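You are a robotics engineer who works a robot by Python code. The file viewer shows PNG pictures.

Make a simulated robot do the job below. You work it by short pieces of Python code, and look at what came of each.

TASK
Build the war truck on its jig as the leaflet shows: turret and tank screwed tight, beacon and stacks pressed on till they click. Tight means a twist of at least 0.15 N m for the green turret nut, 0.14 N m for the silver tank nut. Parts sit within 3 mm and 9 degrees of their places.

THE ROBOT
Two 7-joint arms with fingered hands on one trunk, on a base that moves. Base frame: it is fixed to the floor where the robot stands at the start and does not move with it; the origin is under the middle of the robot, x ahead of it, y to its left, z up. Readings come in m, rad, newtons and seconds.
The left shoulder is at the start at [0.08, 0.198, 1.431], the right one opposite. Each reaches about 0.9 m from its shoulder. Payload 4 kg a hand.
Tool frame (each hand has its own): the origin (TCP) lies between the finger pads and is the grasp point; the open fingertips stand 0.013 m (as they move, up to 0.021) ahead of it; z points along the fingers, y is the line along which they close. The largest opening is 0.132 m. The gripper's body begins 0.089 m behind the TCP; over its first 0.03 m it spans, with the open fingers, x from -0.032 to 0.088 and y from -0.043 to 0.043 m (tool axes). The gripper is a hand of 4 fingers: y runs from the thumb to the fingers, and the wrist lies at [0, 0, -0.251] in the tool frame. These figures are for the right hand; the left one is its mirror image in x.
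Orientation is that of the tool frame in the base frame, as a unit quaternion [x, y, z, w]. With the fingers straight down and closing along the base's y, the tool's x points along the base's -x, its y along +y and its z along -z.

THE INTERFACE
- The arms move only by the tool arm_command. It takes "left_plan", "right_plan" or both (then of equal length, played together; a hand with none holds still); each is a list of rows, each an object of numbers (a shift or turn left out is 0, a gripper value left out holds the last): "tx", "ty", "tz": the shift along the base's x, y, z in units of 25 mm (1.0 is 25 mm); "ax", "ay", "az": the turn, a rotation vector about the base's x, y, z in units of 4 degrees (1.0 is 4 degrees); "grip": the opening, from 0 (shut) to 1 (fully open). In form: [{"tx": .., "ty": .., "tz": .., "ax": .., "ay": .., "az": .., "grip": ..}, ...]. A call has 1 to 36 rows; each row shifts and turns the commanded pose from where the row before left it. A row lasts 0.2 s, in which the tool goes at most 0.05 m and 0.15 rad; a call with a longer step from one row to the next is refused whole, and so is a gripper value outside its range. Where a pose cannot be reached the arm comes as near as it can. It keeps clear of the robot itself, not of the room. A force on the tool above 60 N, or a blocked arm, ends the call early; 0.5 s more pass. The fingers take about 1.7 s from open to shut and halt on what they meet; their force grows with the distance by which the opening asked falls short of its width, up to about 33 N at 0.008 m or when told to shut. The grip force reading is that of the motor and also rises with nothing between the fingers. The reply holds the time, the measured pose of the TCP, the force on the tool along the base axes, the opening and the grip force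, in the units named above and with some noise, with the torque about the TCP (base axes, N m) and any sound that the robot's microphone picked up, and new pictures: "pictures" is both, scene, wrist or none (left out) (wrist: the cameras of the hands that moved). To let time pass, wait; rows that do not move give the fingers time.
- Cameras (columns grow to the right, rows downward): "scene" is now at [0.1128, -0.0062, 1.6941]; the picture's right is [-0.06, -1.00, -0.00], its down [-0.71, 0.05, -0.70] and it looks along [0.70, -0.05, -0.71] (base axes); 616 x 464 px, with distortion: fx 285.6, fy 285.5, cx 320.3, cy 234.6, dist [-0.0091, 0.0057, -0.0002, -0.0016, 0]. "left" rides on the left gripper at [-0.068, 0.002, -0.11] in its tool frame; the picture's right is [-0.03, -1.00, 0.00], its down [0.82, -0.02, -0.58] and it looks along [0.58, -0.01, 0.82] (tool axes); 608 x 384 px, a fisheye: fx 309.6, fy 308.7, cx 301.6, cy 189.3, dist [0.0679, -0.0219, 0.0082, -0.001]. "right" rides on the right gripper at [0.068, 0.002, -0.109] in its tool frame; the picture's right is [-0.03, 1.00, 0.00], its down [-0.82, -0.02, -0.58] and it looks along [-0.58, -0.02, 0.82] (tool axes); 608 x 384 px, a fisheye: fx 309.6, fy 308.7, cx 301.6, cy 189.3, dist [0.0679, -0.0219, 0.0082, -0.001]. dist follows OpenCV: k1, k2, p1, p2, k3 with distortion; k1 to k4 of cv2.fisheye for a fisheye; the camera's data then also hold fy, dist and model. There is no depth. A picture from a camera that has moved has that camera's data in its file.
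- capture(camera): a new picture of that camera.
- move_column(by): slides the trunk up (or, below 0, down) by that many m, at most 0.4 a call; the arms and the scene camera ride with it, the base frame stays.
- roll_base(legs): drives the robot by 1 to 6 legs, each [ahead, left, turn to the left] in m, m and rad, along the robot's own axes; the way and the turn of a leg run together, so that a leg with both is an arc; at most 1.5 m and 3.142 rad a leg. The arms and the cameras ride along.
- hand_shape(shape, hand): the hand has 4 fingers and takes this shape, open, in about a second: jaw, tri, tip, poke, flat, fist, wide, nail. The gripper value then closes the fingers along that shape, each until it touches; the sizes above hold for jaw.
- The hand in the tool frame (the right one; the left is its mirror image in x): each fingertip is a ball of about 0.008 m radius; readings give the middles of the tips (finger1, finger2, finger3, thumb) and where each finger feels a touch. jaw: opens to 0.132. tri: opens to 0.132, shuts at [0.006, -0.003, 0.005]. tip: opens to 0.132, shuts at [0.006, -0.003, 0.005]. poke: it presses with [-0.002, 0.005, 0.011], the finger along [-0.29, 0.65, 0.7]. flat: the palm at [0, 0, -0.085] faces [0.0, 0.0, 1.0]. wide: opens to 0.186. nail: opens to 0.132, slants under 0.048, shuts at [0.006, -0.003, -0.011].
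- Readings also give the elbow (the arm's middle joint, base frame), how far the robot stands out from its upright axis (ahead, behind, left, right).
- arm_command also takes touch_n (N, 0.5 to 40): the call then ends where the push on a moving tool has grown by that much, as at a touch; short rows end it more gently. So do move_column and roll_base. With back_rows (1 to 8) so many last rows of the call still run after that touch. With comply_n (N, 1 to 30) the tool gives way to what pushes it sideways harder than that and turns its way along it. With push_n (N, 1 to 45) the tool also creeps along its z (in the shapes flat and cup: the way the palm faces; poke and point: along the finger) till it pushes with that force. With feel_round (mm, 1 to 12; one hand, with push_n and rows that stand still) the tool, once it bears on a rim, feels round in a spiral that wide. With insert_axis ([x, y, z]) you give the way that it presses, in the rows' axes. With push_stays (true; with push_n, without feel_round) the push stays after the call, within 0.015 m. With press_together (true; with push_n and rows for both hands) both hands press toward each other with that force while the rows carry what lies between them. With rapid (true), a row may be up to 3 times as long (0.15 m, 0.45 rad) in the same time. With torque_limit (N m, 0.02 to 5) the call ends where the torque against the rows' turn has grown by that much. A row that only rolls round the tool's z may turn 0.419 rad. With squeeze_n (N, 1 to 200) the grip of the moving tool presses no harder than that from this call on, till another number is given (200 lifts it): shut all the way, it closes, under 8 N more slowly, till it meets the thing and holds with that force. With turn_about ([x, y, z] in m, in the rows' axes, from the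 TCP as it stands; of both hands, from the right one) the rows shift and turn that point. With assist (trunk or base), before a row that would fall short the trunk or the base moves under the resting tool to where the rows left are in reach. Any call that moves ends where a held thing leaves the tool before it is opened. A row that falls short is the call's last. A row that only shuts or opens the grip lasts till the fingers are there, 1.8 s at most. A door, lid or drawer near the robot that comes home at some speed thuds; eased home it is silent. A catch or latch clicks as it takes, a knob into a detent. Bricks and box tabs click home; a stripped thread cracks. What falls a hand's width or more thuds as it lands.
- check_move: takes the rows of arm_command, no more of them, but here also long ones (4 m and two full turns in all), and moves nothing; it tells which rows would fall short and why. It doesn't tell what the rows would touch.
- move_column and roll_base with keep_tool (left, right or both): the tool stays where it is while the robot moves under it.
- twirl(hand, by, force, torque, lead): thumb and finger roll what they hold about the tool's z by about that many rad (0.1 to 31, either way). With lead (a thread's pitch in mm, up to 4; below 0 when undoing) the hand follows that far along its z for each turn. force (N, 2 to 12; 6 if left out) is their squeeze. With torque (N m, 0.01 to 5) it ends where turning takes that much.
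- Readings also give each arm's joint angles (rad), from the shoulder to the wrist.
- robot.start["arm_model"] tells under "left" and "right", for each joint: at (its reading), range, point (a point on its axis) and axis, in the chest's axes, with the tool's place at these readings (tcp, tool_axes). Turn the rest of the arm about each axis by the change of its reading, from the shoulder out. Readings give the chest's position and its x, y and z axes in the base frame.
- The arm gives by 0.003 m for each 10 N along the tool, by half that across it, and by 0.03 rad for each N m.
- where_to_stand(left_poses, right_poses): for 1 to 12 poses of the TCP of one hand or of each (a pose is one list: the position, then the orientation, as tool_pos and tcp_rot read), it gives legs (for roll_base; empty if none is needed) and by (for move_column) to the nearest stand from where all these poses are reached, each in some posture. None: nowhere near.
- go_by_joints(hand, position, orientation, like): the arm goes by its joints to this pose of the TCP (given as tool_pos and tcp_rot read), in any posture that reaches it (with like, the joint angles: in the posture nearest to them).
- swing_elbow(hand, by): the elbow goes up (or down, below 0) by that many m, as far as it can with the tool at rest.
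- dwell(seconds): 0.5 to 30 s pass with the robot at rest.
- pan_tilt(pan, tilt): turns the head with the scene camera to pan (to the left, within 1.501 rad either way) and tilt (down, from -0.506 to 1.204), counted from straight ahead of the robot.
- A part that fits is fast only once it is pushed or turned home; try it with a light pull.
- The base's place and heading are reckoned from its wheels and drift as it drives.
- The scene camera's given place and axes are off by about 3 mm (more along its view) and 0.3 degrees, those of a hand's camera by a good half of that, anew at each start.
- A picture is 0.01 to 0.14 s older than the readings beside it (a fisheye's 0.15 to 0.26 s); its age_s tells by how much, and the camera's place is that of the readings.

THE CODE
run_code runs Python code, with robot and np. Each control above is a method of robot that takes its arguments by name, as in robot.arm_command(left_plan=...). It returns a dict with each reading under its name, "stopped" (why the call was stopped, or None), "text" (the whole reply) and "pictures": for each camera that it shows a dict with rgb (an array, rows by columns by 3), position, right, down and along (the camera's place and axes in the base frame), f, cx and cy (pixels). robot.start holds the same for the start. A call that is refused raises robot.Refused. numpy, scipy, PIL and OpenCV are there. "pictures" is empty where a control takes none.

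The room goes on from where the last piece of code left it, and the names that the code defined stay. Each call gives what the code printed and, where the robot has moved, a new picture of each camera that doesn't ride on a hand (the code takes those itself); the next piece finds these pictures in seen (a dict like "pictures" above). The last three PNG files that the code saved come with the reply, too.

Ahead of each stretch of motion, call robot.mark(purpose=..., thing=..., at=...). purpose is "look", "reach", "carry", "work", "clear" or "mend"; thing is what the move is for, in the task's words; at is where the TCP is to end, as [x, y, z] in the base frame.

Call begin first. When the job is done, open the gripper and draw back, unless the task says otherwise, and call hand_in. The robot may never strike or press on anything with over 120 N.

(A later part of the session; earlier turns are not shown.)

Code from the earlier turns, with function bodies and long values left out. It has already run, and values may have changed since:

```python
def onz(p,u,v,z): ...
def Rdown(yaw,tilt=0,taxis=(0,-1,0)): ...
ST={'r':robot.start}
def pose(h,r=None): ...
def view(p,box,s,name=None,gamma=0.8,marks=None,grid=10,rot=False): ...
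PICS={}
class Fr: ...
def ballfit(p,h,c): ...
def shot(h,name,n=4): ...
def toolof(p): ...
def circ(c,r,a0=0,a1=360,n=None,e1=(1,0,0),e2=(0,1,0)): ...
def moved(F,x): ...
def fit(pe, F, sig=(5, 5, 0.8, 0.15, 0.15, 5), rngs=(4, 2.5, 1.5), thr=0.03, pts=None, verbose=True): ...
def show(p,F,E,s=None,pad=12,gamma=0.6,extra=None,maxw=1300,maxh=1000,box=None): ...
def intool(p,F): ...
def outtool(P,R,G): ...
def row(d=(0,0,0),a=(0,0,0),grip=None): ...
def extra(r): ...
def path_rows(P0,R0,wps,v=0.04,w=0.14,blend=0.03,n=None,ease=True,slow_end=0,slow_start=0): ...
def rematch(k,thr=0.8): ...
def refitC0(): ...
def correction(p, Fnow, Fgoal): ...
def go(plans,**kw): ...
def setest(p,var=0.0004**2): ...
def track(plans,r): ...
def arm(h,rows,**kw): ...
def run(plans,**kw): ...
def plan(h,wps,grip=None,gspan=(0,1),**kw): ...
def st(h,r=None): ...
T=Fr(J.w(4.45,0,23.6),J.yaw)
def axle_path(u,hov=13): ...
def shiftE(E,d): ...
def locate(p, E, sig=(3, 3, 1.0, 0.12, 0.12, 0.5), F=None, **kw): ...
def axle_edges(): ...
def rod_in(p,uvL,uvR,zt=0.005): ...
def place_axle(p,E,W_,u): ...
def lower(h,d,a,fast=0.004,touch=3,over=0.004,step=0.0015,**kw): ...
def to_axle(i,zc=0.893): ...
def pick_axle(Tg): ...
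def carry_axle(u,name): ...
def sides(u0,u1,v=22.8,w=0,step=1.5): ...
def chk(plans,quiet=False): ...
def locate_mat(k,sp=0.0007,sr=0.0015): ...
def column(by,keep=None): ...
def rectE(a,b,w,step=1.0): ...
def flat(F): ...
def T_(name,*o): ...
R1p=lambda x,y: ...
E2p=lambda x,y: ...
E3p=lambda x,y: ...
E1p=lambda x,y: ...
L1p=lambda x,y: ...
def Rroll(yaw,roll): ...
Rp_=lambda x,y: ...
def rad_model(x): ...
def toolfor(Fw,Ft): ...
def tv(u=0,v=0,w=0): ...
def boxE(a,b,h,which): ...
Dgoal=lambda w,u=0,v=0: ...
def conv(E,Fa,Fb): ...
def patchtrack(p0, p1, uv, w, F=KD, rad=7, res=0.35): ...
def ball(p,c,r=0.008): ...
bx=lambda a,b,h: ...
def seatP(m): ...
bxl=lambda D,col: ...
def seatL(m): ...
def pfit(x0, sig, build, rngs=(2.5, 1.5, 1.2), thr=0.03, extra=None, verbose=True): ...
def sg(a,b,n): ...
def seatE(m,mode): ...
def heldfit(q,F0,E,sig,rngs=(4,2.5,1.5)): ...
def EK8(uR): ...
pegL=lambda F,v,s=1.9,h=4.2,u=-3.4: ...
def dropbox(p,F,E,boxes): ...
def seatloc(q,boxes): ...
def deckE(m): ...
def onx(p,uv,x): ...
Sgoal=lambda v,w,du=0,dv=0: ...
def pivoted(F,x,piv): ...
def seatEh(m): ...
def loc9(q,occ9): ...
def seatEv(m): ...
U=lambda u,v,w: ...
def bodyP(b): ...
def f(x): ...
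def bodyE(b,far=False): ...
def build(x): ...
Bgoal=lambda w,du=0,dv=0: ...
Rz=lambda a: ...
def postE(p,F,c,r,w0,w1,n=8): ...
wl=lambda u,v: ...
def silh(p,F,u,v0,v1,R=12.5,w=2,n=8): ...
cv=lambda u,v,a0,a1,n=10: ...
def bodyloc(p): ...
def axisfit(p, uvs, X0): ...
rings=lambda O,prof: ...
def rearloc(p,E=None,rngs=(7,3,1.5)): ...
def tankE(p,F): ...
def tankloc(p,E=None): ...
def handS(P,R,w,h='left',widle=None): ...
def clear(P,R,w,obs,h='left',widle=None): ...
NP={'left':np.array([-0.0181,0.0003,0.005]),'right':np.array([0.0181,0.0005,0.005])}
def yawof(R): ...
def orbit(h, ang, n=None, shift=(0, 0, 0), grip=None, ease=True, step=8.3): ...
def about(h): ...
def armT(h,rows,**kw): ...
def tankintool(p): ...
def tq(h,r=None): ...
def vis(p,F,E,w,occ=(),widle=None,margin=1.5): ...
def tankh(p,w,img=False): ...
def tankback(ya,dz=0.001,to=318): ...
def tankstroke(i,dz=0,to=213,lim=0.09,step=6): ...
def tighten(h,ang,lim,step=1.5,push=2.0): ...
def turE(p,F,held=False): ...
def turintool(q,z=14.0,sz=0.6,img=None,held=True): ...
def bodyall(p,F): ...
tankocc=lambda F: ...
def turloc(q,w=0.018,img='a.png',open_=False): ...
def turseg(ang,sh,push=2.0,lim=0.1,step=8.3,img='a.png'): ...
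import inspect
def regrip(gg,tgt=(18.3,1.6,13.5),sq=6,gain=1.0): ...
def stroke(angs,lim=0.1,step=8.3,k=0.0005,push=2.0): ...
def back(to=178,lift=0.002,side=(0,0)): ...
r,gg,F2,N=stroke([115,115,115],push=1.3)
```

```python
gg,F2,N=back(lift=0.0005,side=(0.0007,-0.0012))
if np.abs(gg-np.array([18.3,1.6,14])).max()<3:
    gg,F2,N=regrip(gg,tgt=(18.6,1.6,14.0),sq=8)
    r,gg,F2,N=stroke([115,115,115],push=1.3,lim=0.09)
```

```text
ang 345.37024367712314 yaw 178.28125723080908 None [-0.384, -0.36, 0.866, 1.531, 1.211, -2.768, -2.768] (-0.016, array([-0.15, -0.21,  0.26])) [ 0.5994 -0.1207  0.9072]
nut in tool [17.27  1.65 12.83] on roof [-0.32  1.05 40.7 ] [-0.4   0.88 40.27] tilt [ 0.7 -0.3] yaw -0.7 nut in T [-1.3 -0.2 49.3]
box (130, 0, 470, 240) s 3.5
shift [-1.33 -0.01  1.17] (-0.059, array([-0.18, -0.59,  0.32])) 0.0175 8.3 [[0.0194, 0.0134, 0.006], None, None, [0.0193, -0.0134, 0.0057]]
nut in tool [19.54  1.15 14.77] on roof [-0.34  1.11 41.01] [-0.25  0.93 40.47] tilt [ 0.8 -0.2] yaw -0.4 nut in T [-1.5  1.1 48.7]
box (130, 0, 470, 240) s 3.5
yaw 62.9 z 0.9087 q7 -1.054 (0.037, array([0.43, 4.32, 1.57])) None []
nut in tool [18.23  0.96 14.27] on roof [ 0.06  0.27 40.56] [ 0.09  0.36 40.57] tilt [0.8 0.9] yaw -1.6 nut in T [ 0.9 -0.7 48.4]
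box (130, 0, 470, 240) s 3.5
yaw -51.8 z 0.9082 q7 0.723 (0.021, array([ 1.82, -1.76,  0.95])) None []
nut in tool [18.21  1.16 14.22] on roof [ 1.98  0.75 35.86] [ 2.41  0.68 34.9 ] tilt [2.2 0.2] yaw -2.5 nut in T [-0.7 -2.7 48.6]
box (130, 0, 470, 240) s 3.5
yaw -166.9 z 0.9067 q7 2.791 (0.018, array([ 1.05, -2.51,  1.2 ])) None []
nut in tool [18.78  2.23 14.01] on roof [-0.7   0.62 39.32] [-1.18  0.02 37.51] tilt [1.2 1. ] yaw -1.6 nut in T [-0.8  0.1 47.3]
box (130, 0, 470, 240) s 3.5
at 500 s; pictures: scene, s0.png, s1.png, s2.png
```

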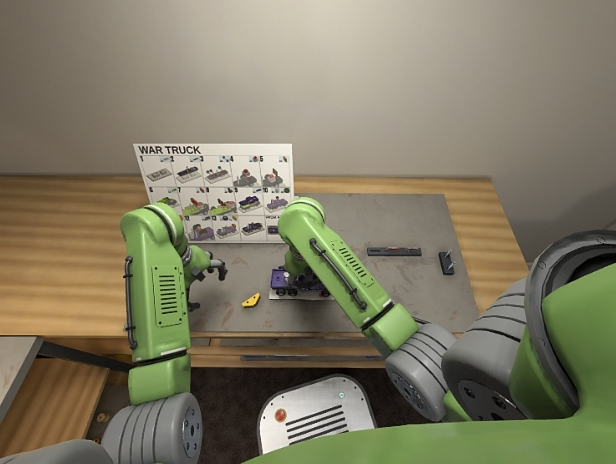

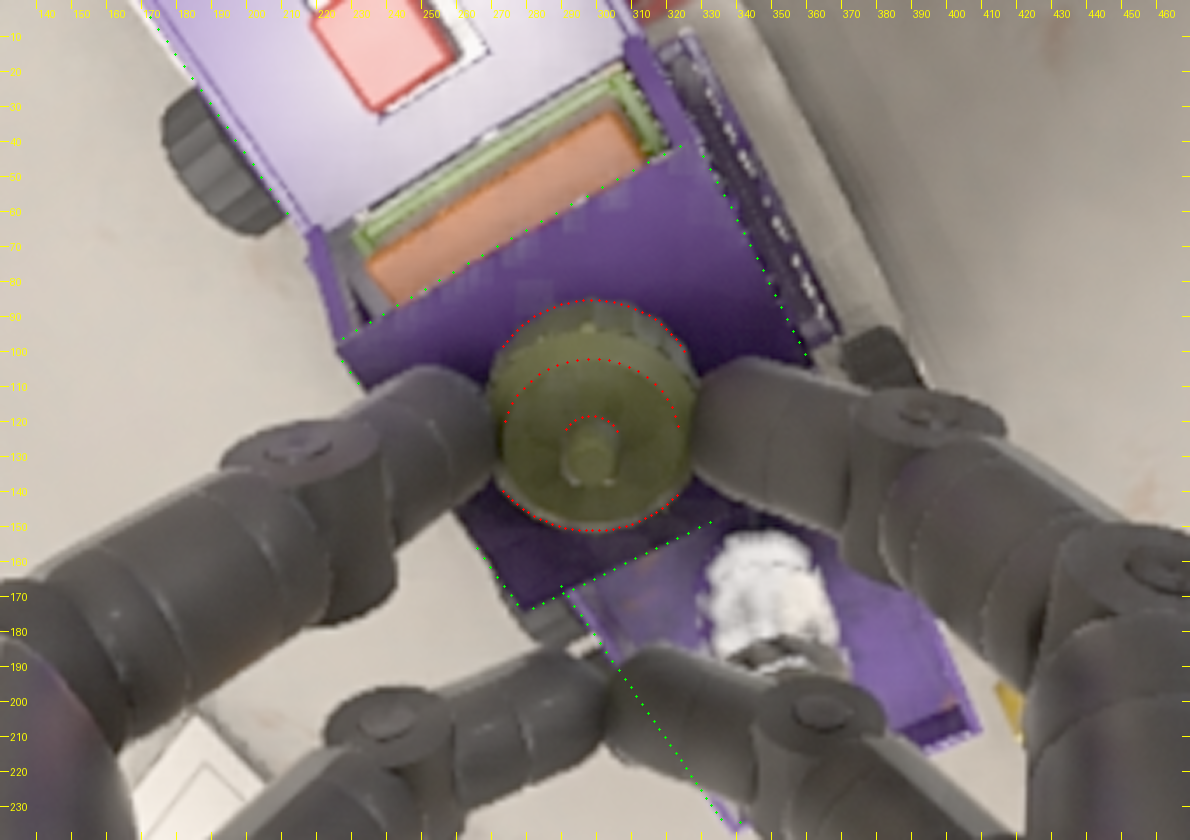

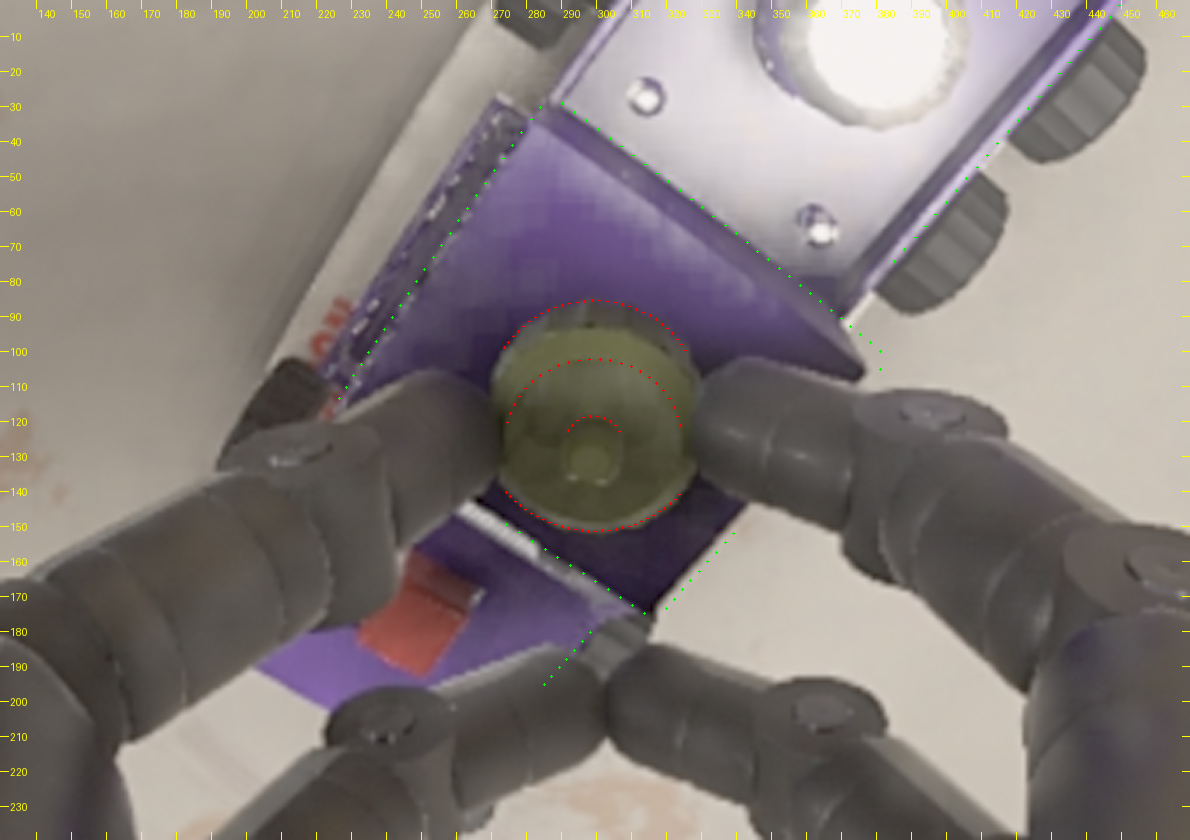

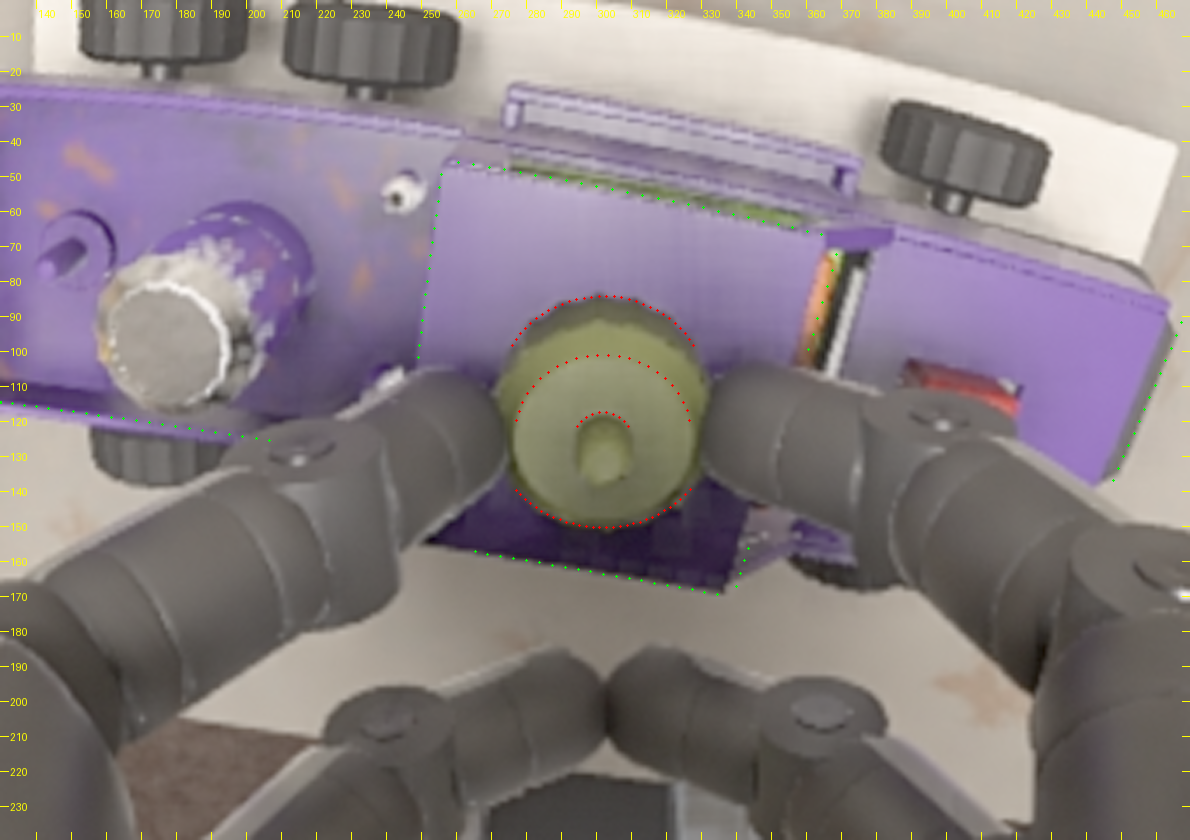

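```python
gg,F2,N=back(lift=0.0005,side=(0.0005,-0.0012))
if np.abs(gg-np.array([18.3,1.6,14])).max()<3:
    gg,F2,N=regrip(gg,tgt=(18.3,1.7,13.8),sq=8,gain=0.8)
    r,gg,F2,N=stroke([115,115,115],push=1.3,lim=0.085,step=6)
```

```text
ang 344.90180385479096 yaw 178.5103921541815 None [-0.384, -0.349, 0.843, 1.55, 1.23, -2.791, -2.752] (0.01, array([-0.09,  0.02, -0.15])) [ 0.599  -0.1212  0.9074]
nut in tool [17.52  1.49 14.28] on roof [-0.39  1.19 40.43] [-0.41  1.01 40.02] tilt [ 0.8 -0.3] yaw -1.4 nut in T [-1.4 -0.2 47.6]
box (130, 0, 470, 240) s 3.5
shift [-0.62  0.19 -0.39] (0.011, array([-0.07, -0.06,  0.14])) 0.0169 7.9 [[0.0189, 0.0143, 0.0057], None, None, [0.0193, -0.0123, 0.0045]]
nut in tool [18.64  2.3  13.67] on roof [-0.39  0.88 39.59] [-0.38  0.79 39.33] tilt [ 0.7 -0.1] yaw -1.5 nut in T [-0.9 -0.3 47.8]
box (130, 0, 470, 240) s 3.5
yaw 63.8 z 0.9055 q7 -1.079 (0.059, array([-0.06,  0.86,  1.99])) None []
nut in tool [18.3   2.51 13.04] on roof [-0.54  0.56 38.76] [-0.65  0.73 38.52] tilt [0.5 0.8] yaw -2.2 nut in T [ 1.  -0.5 47.6]
box (130, 0, 470, 240) s 3.5
yaw -51.3 z 0.9068 q7 0.709 (0.055, array([-1.16,  5.42,  0.18])) None []
nut in tool [18.5  -0.89 13.94] on roof [ 1.23  2.47 34.68] [ 2.39  2.6  32.08] tilt [ 1.5 -1.2] yaw -2.4 nut in T [-2.  -4.6 47.1]
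box (130, 0, 470, 240) s 3.5
pause
at 519 s; pictures: scene, a.png, s0.png, s1.png
```

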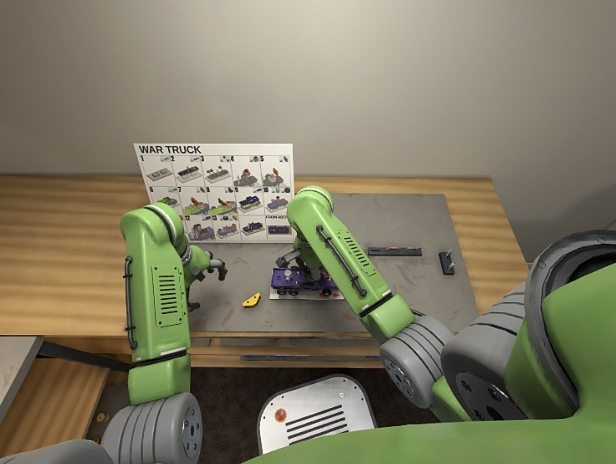

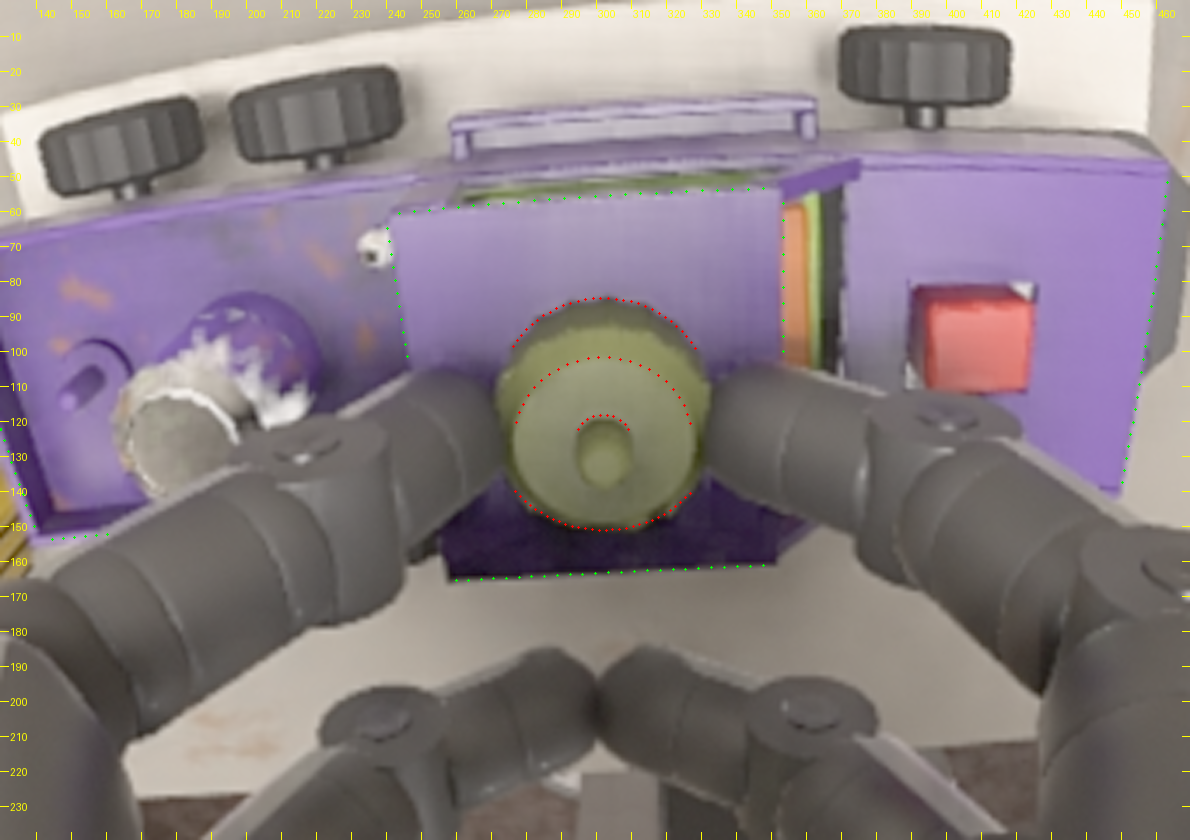

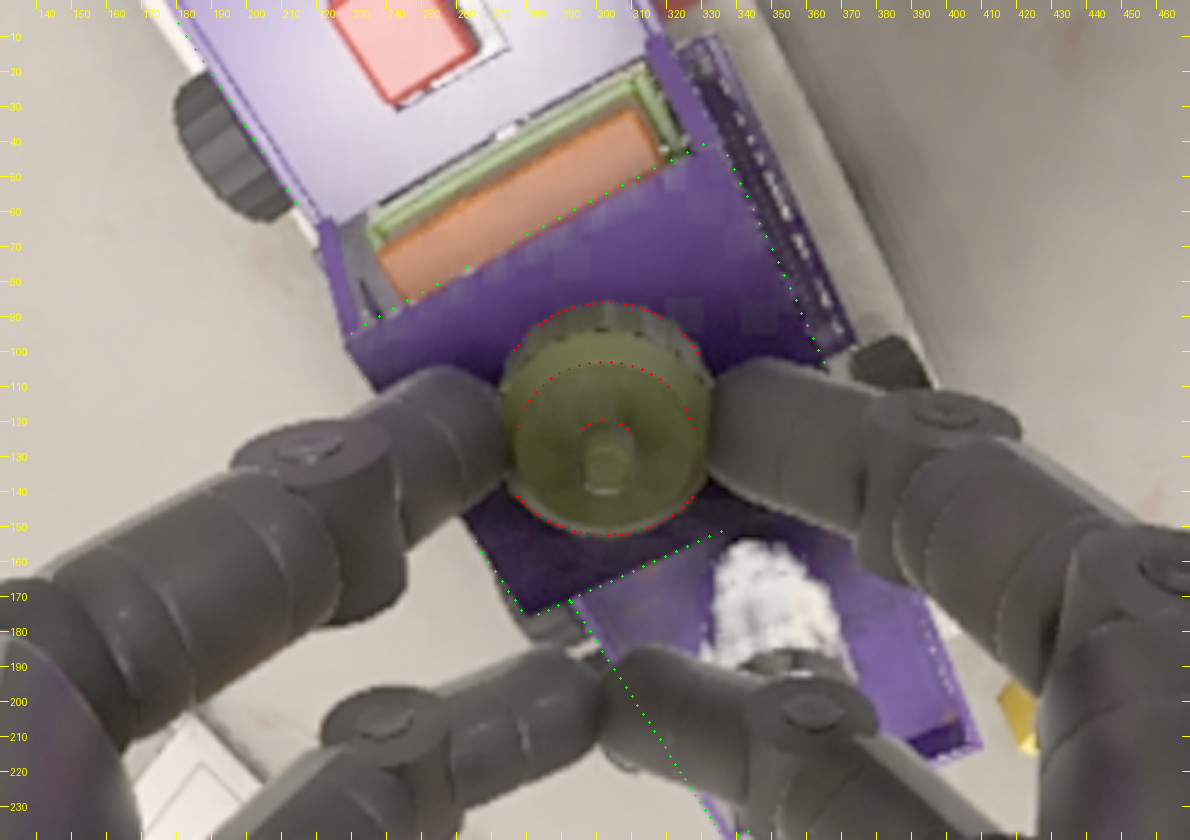

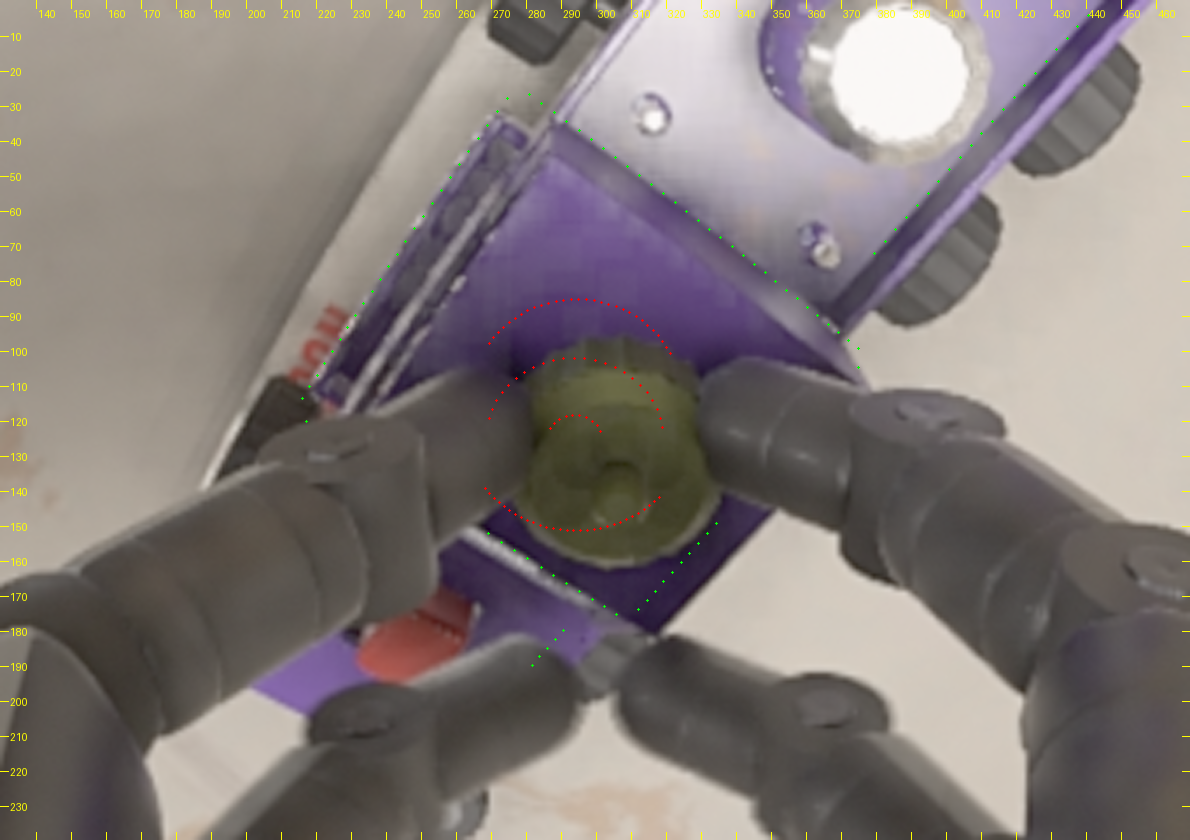

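```python
print(tq('right'),ST['r']['right_touch'],ST['r']['right_fingertips'])
G=0.033/0.132
r=arm('right',[row(grip=G),row(),row()])
print(tq('right'),pose('right')[0],yawof(pose('right')[1]))
q=shot('right','r_t2');gg,F2,N=turloc(q,img='a.png',open_=True)
```

```text
(0.055, array([-1.16,  5.42,  0.18])) [[0.0167, 0.0147, 0.0055], None, None, [0.0169, -0.0097, 0.0047]] [[0.0182, 0.018, 0.0059], [-0.0172, 0.0072, 0.0027], [-0.0189, -0.0072, 0.0035], [0.019, -0.0127, 0.0045]]
(-0.009, array([-0.34,  0.64,  0.08])) [ 0.6254 -0.1356  0.9067] -51.59190727059443
nut in tool [15.23  1.95 13.29] on roof [-0.71  1.88 36.38] [-0.44  2.64 35.13] tilt [-0.6  1.4] yaw -1.3 nut in T [-0.2 -0.7 47.5]
box (130, 0, 470, 240) s 3.5
at 522 s; pictures: scene, a.png
```

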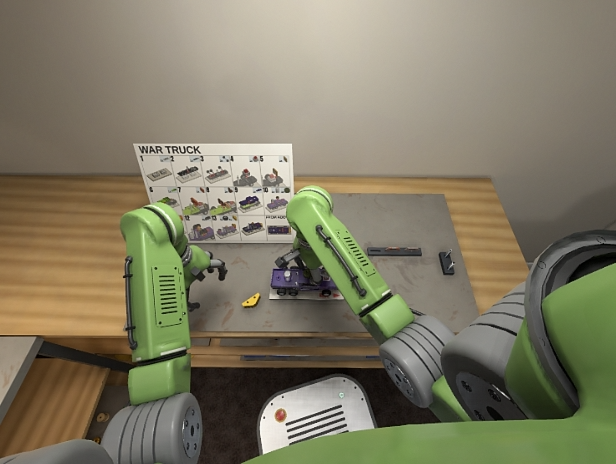

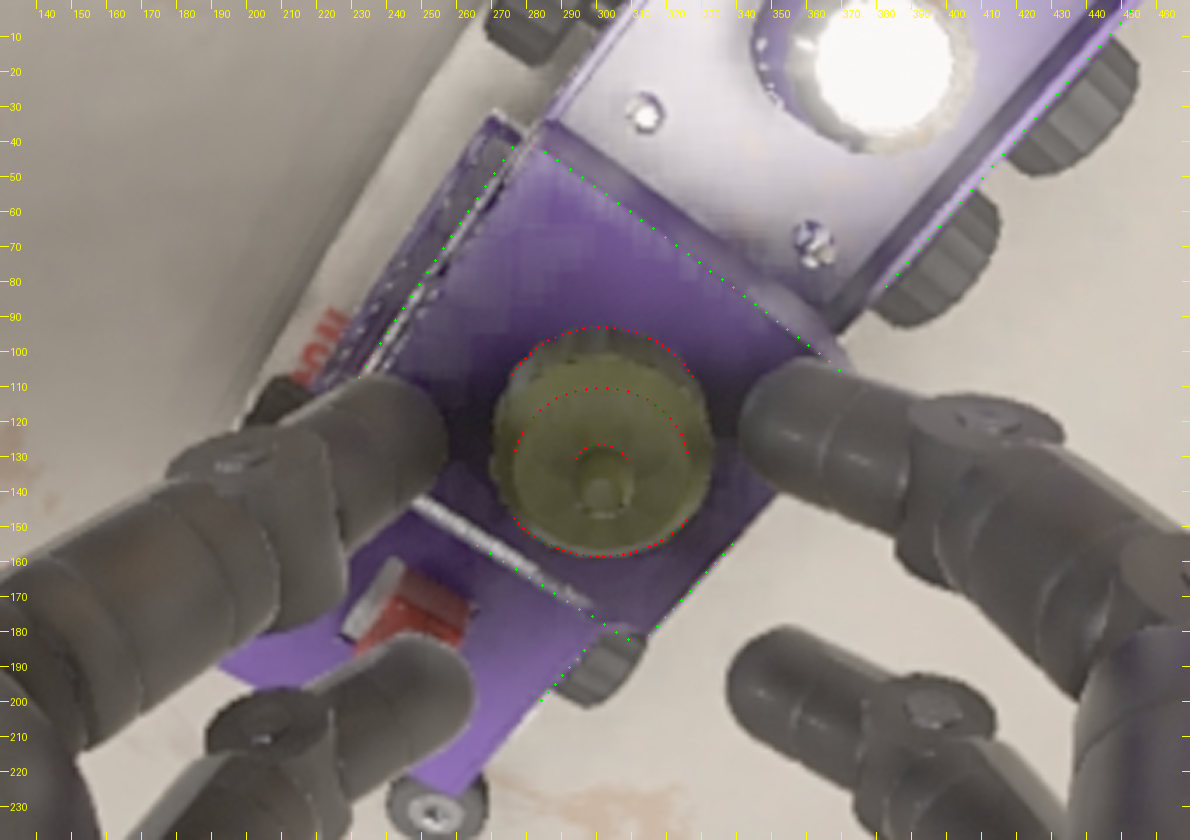

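```python
P,R=pose('right');d=R@(gg-np.array([18.3,1.6,13.7]))/1000
r=arm('right',[row(d/2),row(d/2),row(),row()])
q=shot('right','r_t3');gg,F2,N=turloc(q,img='a.png',open_=True)
print([turintool(shot('right','r_t3'),held=False,sz=s).round(2) for s in (0.3,1.5)])
```

```text
nut in tool [18.13  1.16 12.29] on roof [ 2.14  0.73 38.88] [ 2.02  0.12 41.01] tilt [-0.5  0.3] yaw -1.3 nut in T [ 2.  -0.2 47.8]
box (130, 0, 470, 240) s 3.5
[array([18.43,  1.3 , 14.1 ]), array([18.16,  1.16, 12.23])]
at 522 s; pictures: scene, a.png
```

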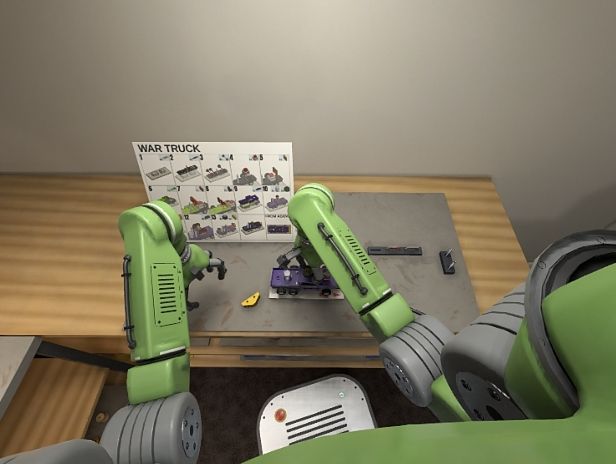

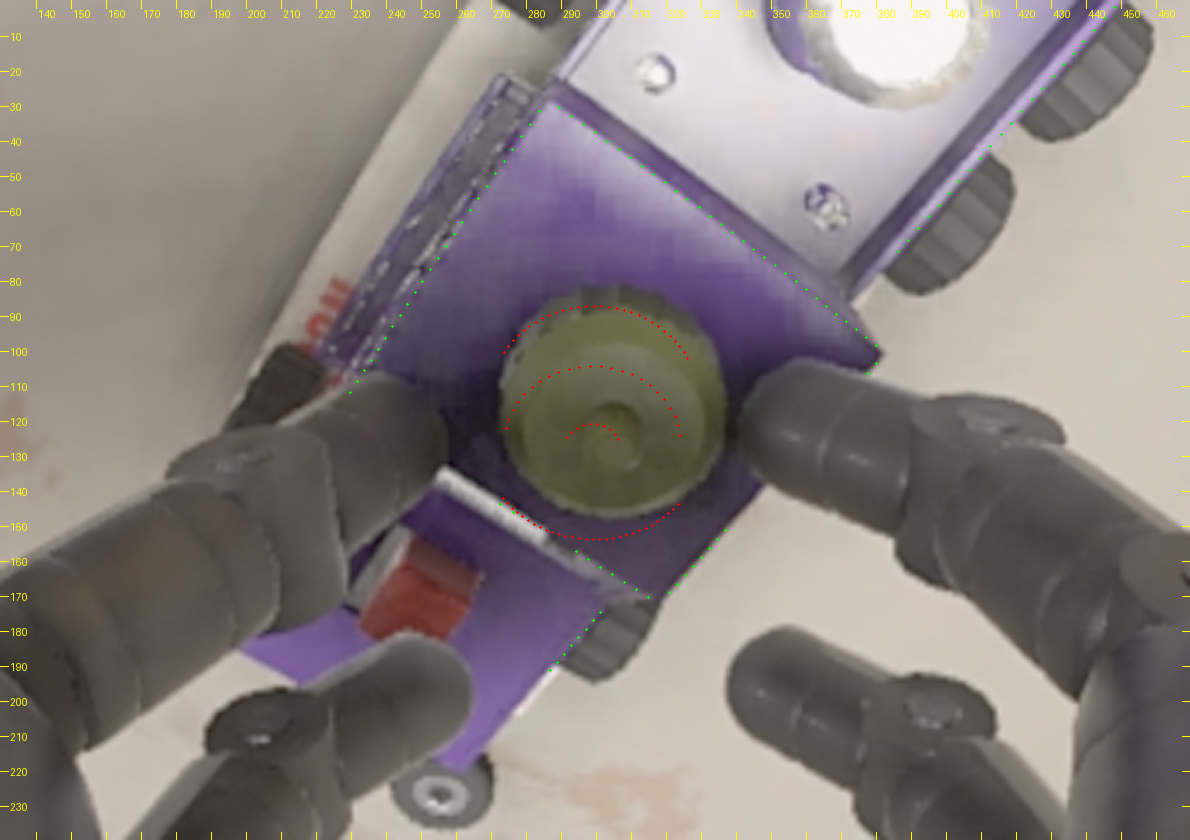

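```python
def greenpic(q):
    a=q['rgb'].astype(float);g=(a[...,1]-a[...,2])/(a.sum(2)/3+20)
    q2=dict(q);q2['rgb']=np.repeat(np.clip(128+g*250,0,255)[...,None],3,2)
    for k in list(q2):
        if k.startswith('_'): q2.pop(k)
    return q2
print(q.keys())
view(greenpic(q),(250,70,360,170),8,'a.png',gamma=1)
print(ST['r']['chest position'],pose('right')[0])
```

```text
dict_keys(['position', 'right', 'down', 'along', 'f', 'cx', 'cy', 'fy', 'dist', 'model', 'age_s', 'rgb', 'hand', 'tool', 'tips', 'q', 'g', 'log', 'sq'])
[0.2005, -0.1806, 1.3366] [ 0.6283 -0.1408  0.9054]
at 522 s; pictures: a.png
```

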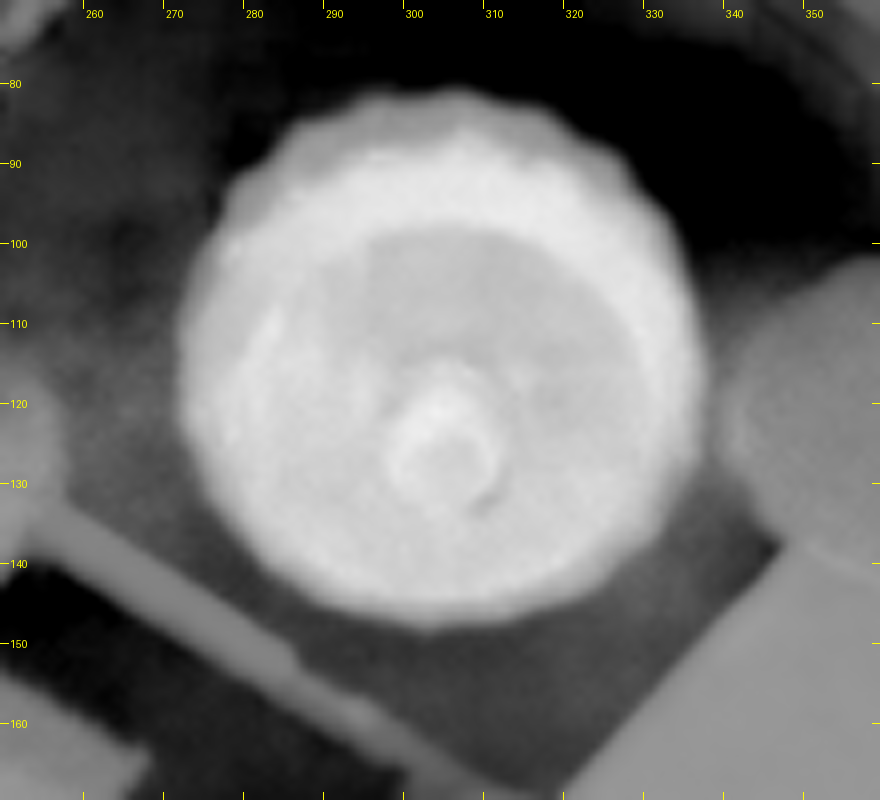

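```python
def greenpic(q):
    a=q['rgb'].astype(float);g=(a[...,1]-a[...,2])/(a.sum(2)/3+20)
    q2={k:v for k,v in q.items() if k not in('log','sq')};q2['rgb']=np.repeat(np.clip(128+g*250,5,255)[...,None],3,2)
    return q2
def turgreen(q,img='a.png',sz=1.0,held=False):
    q2=greenpic(q);a=q2['rgb'][60:175,255:355,0];m=a>175
    import cv2
    n,lab,stt,cen=cv2.connectedComponentsWithStats(m.astype(np.uint8));i=1+np.argmax(stt[1:,4]);c=cen[i]+[255,60]
    P,R=toolof(q);N=onz(q,c,(P+R@np.array([0,0,0.0137]))[2]+0.007).ravel();N[2]-=0.007
    F=Fr(N,T.yaw);d=F.l(q['position'])[:2];an=np.degrees(np.arctan2(d[1],d[0]))
    E=np.vstack([circ((0,0,0),12.55,an-60,an+60,n=30),circ((0,0,10),12.55,an+125,an+235,n=30)]+([] if held else [circ((0,0,6),12.55,an+75,an+105,n=8),circ((0,0,6),12.55,an-105,an-75,n=8)]))
    F=fit([(q2,E)],F,sig=(2,2,sz,0.3,0.3,0.01),rngs=(6,3,1.5),thr=0.03,verbose=False)
    if img: show(q,F,E,box=(235,60,365,175),s=7,gamma=0.5).save(img)
    return R.T@(F.O-P)*1000
gg=turgreen(q);print(gg)
print(turgreen(PICS['r_t2'],'b.png'))
```

```text
Traceback (most recent call last):
  File "code219", line 16, in <module>
    gg=turgreen(q);print(gg)
  File "code219", line 10, in turgreen
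    P,R=toolof(q);N=onz(q,c,(P+R@np.array([0,0,0.0137]))[2]+0.007).ravel();N[2]-=0.007
                    ~~~^^^^^^^^^^^^^^^^^^^^^^^^^^^^^^^^^^^^^^^^^^^
TypeError: onz() missing 1 required positional argument: 'z'
at 522 s; pictures: none, as the robot has not moved
```

```python
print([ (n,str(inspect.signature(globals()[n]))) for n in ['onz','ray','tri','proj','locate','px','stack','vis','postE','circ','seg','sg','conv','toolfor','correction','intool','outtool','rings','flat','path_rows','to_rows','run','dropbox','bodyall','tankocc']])
def turgreen(q,img='a.png',sz=1.0,held=False):
    q2=greenpic(q);a=q2['rgb'][60:175,255:355,0];m=a>175
    import cv2
    n,lab,stt,cen=cv2.connectedComponentsWithStats(m.astype(np.uint8));i=1+np.argmax(stt[1:,4]);c=cen[i]+[255,60]
    P,R=toolof(q);N=np.array(onz(q,c[0],c[1],(P+R@np.array([0,0,0.0137]))[2]+0.007)).ravel();N[2]-=0.007
    F=Fr(N,T.yaw);d=F.l(q['position'])[:2];an=np.degrees(np.arctan2(d[1],d[0]))
    E=np.vstack([circ((0,0,0),12.55,an-60,an+60,n=30),circ((0,0,10),12.55,an+125,an+235,n=30)]+([] if held else [circ((0,0,6),12.55,an+75,an+105,n=8),circ((0,0,6),12.55,an-105,an-75,n=8)]))
    F=fit([(q2,E)],F,sig=(2,2,sz,0.3,0.3,0.01),rngs=(6,3,1.5),thr=0.03,verbose=False)
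    if img: show(q,F,E,box=(235,60,365,175),s=7,gamma=0.5).save(img)
    return R.T@(F.O-P)*1000
gg=turgreen(q);print(gg)
print(turgreen(PICS['r_t2'],'b.png'))
```

```text
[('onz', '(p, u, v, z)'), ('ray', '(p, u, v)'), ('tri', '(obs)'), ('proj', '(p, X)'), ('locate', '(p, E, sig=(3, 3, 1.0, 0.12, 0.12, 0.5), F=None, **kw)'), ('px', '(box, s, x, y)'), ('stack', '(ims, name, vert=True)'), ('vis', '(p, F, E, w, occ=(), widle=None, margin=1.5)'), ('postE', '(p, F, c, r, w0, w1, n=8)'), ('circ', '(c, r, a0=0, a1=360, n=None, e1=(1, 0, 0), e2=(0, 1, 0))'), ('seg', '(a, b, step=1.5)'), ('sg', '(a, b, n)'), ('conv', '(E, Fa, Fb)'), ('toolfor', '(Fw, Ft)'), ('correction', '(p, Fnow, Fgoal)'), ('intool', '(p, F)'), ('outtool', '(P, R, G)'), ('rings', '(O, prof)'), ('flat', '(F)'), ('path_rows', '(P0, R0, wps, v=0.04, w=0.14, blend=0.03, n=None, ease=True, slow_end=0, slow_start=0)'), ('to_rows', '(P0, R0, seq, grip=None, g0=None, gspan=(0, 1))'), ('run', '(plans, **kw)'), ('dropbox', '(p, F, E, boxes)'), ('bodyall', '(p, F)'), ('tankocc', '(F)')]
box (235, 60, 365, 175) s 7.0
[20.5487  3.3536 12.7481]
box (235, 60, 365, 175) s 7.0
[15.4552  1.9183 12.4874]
at 522 s; pictures: a.png, b.png
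```

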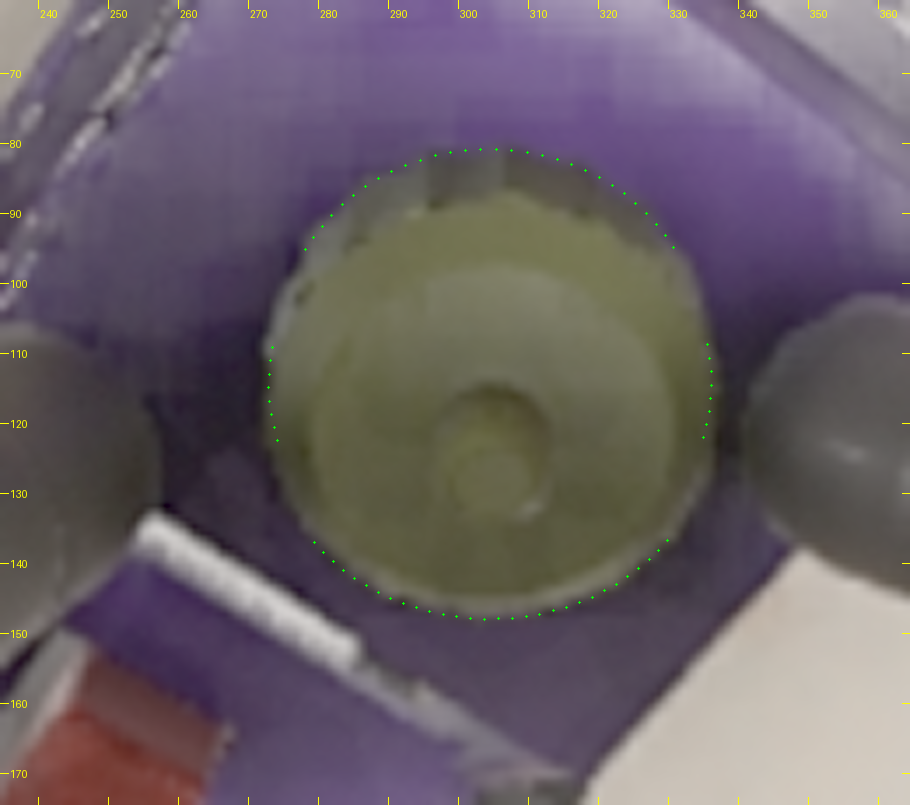

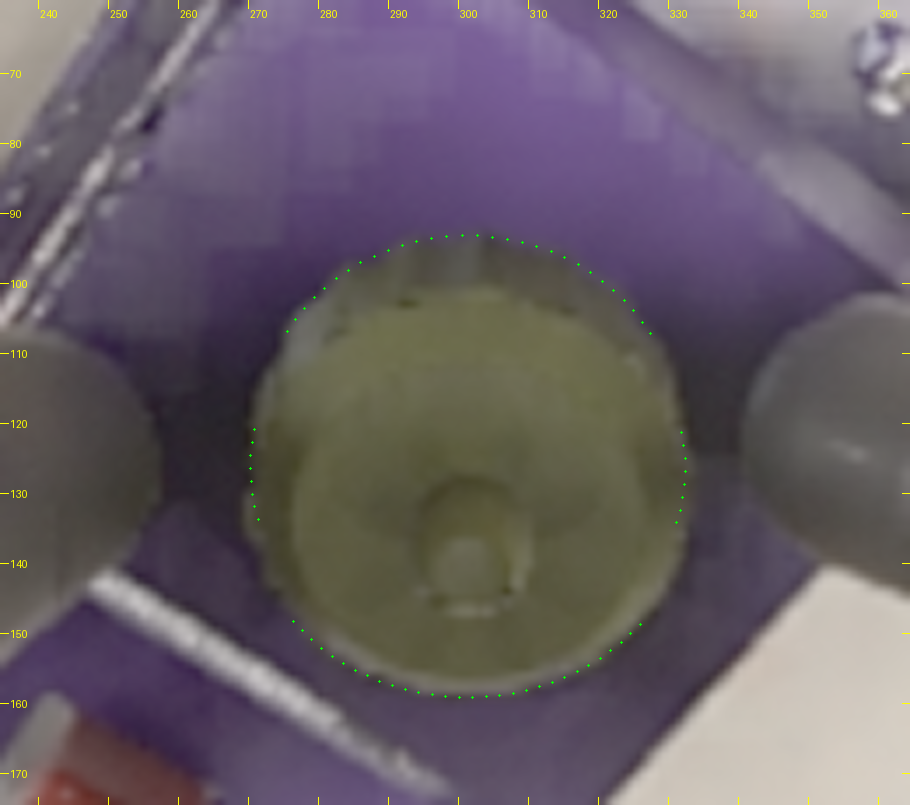

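```python
P,R=pose('right');d=R@(gg-np.array([18.5,1.6,13.2]))/1000
r=arm('right',[row(d/3),row(d/3),row(d/3),row(),row()])
q=shot('right','r_t4');gg=turgreen(q);print(gg,pose('right')[0],tq('right'),r['chest position'],r['right_touch'])
```

```text
box (235, 60, 365, 175) s 7.0
Traceback (most recent call last):
  File "code221", line 4, in <module>
    q=shot('right','r_t4');gg=turgreen(q);print(gg,pose('right')[0],tq('right'),r['chest position'],r['right_touch'])
                                                                                                    ~^^^^^^^^^^^^^^^
KeyError: 'right_touch'
at 524 s; pictures: scene, a.png
```

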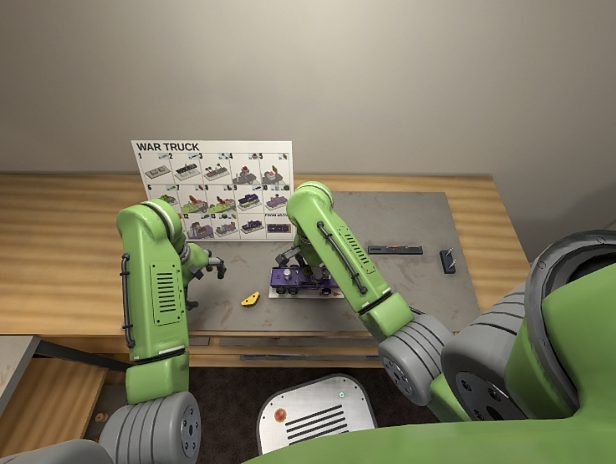

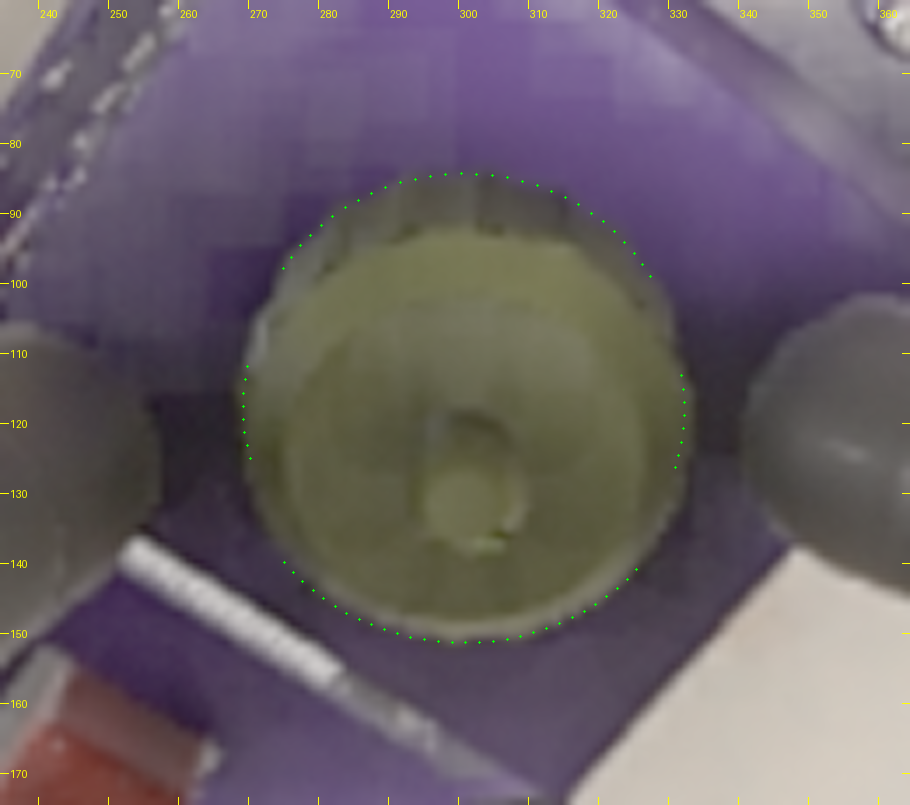

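```python
print(gg,pose('right')[0],tq('right'),r['chest position'])
P,R=pose('right');d=R@np.array([0.0009,0.0002,-0.0003])
r=arm('right',[row(d),row(),row(grip=0.012/0.132),row(),row()],squeeze_n=22)
print(tq('right'),r['right_gripper_width'],r['right_grip_force'],r.get('right_touch'),r['right_fingertips'])
q=shot('right','r_t5');gg=turgreen(q,held=True);print(gg)
```

```text
[19.2453  1.8158 12.3368] [ 0.628  -0.1391  0.9057] (-0.001, array([-0.06, -0.05,  0.11])) [0.201, -0.1807, 1.3309]
(0.01, array([-0.07,  0.11,  0.03])) 0.0176 22.3 [[0.0186, 0.0132, 0.005], None, None, [0.018, -0.0121, 0.0052]] [[0.0176, 0.0179, 0.0049], [-0.0174, 0.0053, -0.0002], [-0.0182, -0.0047, -0.0007], [0.0182, -0.0169, 0.0056]]
box (235, 60, 365, 175) s 7.0
[17.9485  1.5959 12.0972]
at 525 s; pictures: scene, a.png
```

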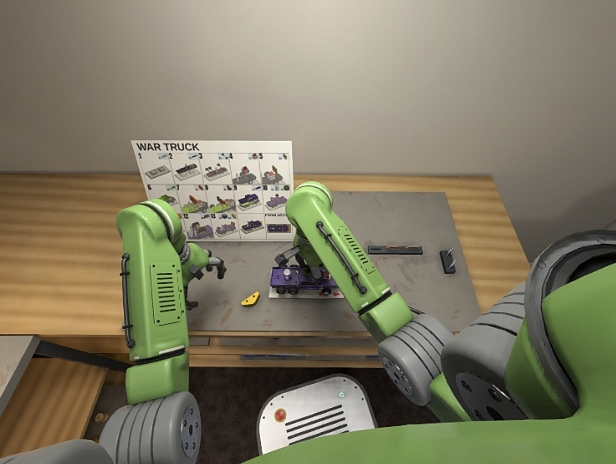

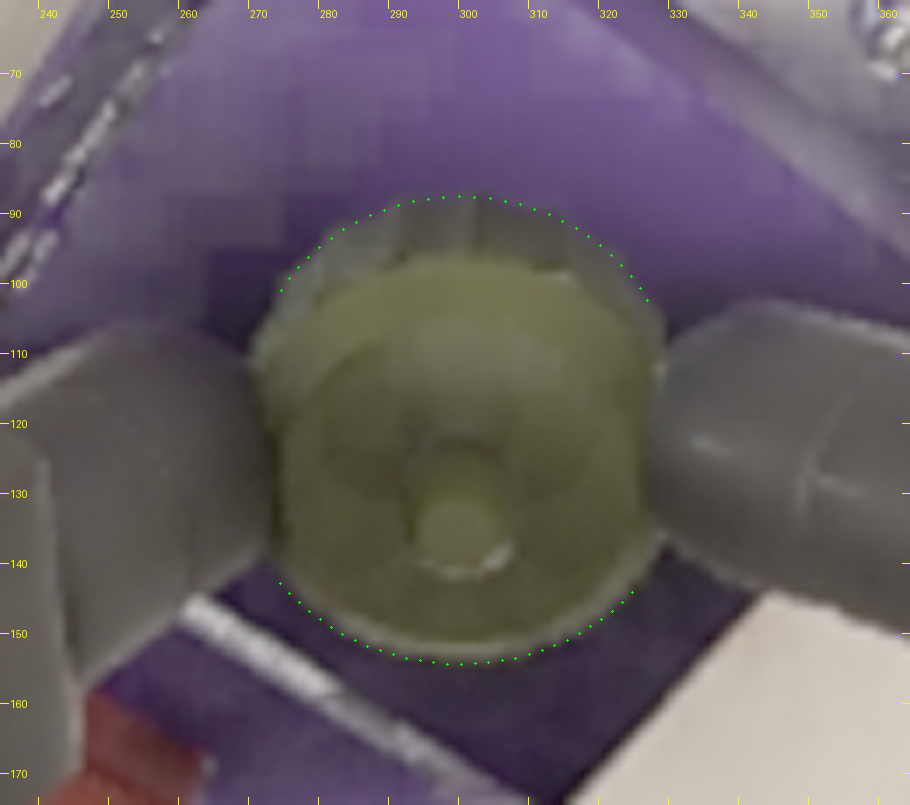

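```python
NP['right']=np.array([0.018,0.0008,0.005])
P,R=pose('right');Pn=P+R@NP['right']
robot.mark(purpose='work',thing='green turret nut',at=[float(x) for x in Pn-Rdown(yawof(R)-25)@NP['right']])
r=tighten('right',30,0.16,step=1.5,push=2.0)
print(r.get('right_touch'),r['right_gripper_width'],r['right_grip_force'])
q=shot('right','r_t6');gg=turgreen(q,held=True);print(gg)
Ms=[]
for i in range(8):
    c=robot.capture(camera='scene')
    if 'right_moment' in c: Ms.append(tq('right',c)[0])
print(Ms)
```

```text
turned -13.0 M [0.04, 0.01, 0.09] F [-0.7, 1.6, 1.2] nut torque 0.09 stopped in row 10 (right hand): the torque grew by the amount asked; the commanded pose is now the measured one []
[[0.0181, 0.0144, 0.0046], None, None, [0.0181, -0.0121, 0.0049]] 0.0176 22.3
box (235, 60, 365, 175) s 7.0
[17.1662  1.6957 13.1509]
[]
at 529 s; pictures: scene, a.png
```

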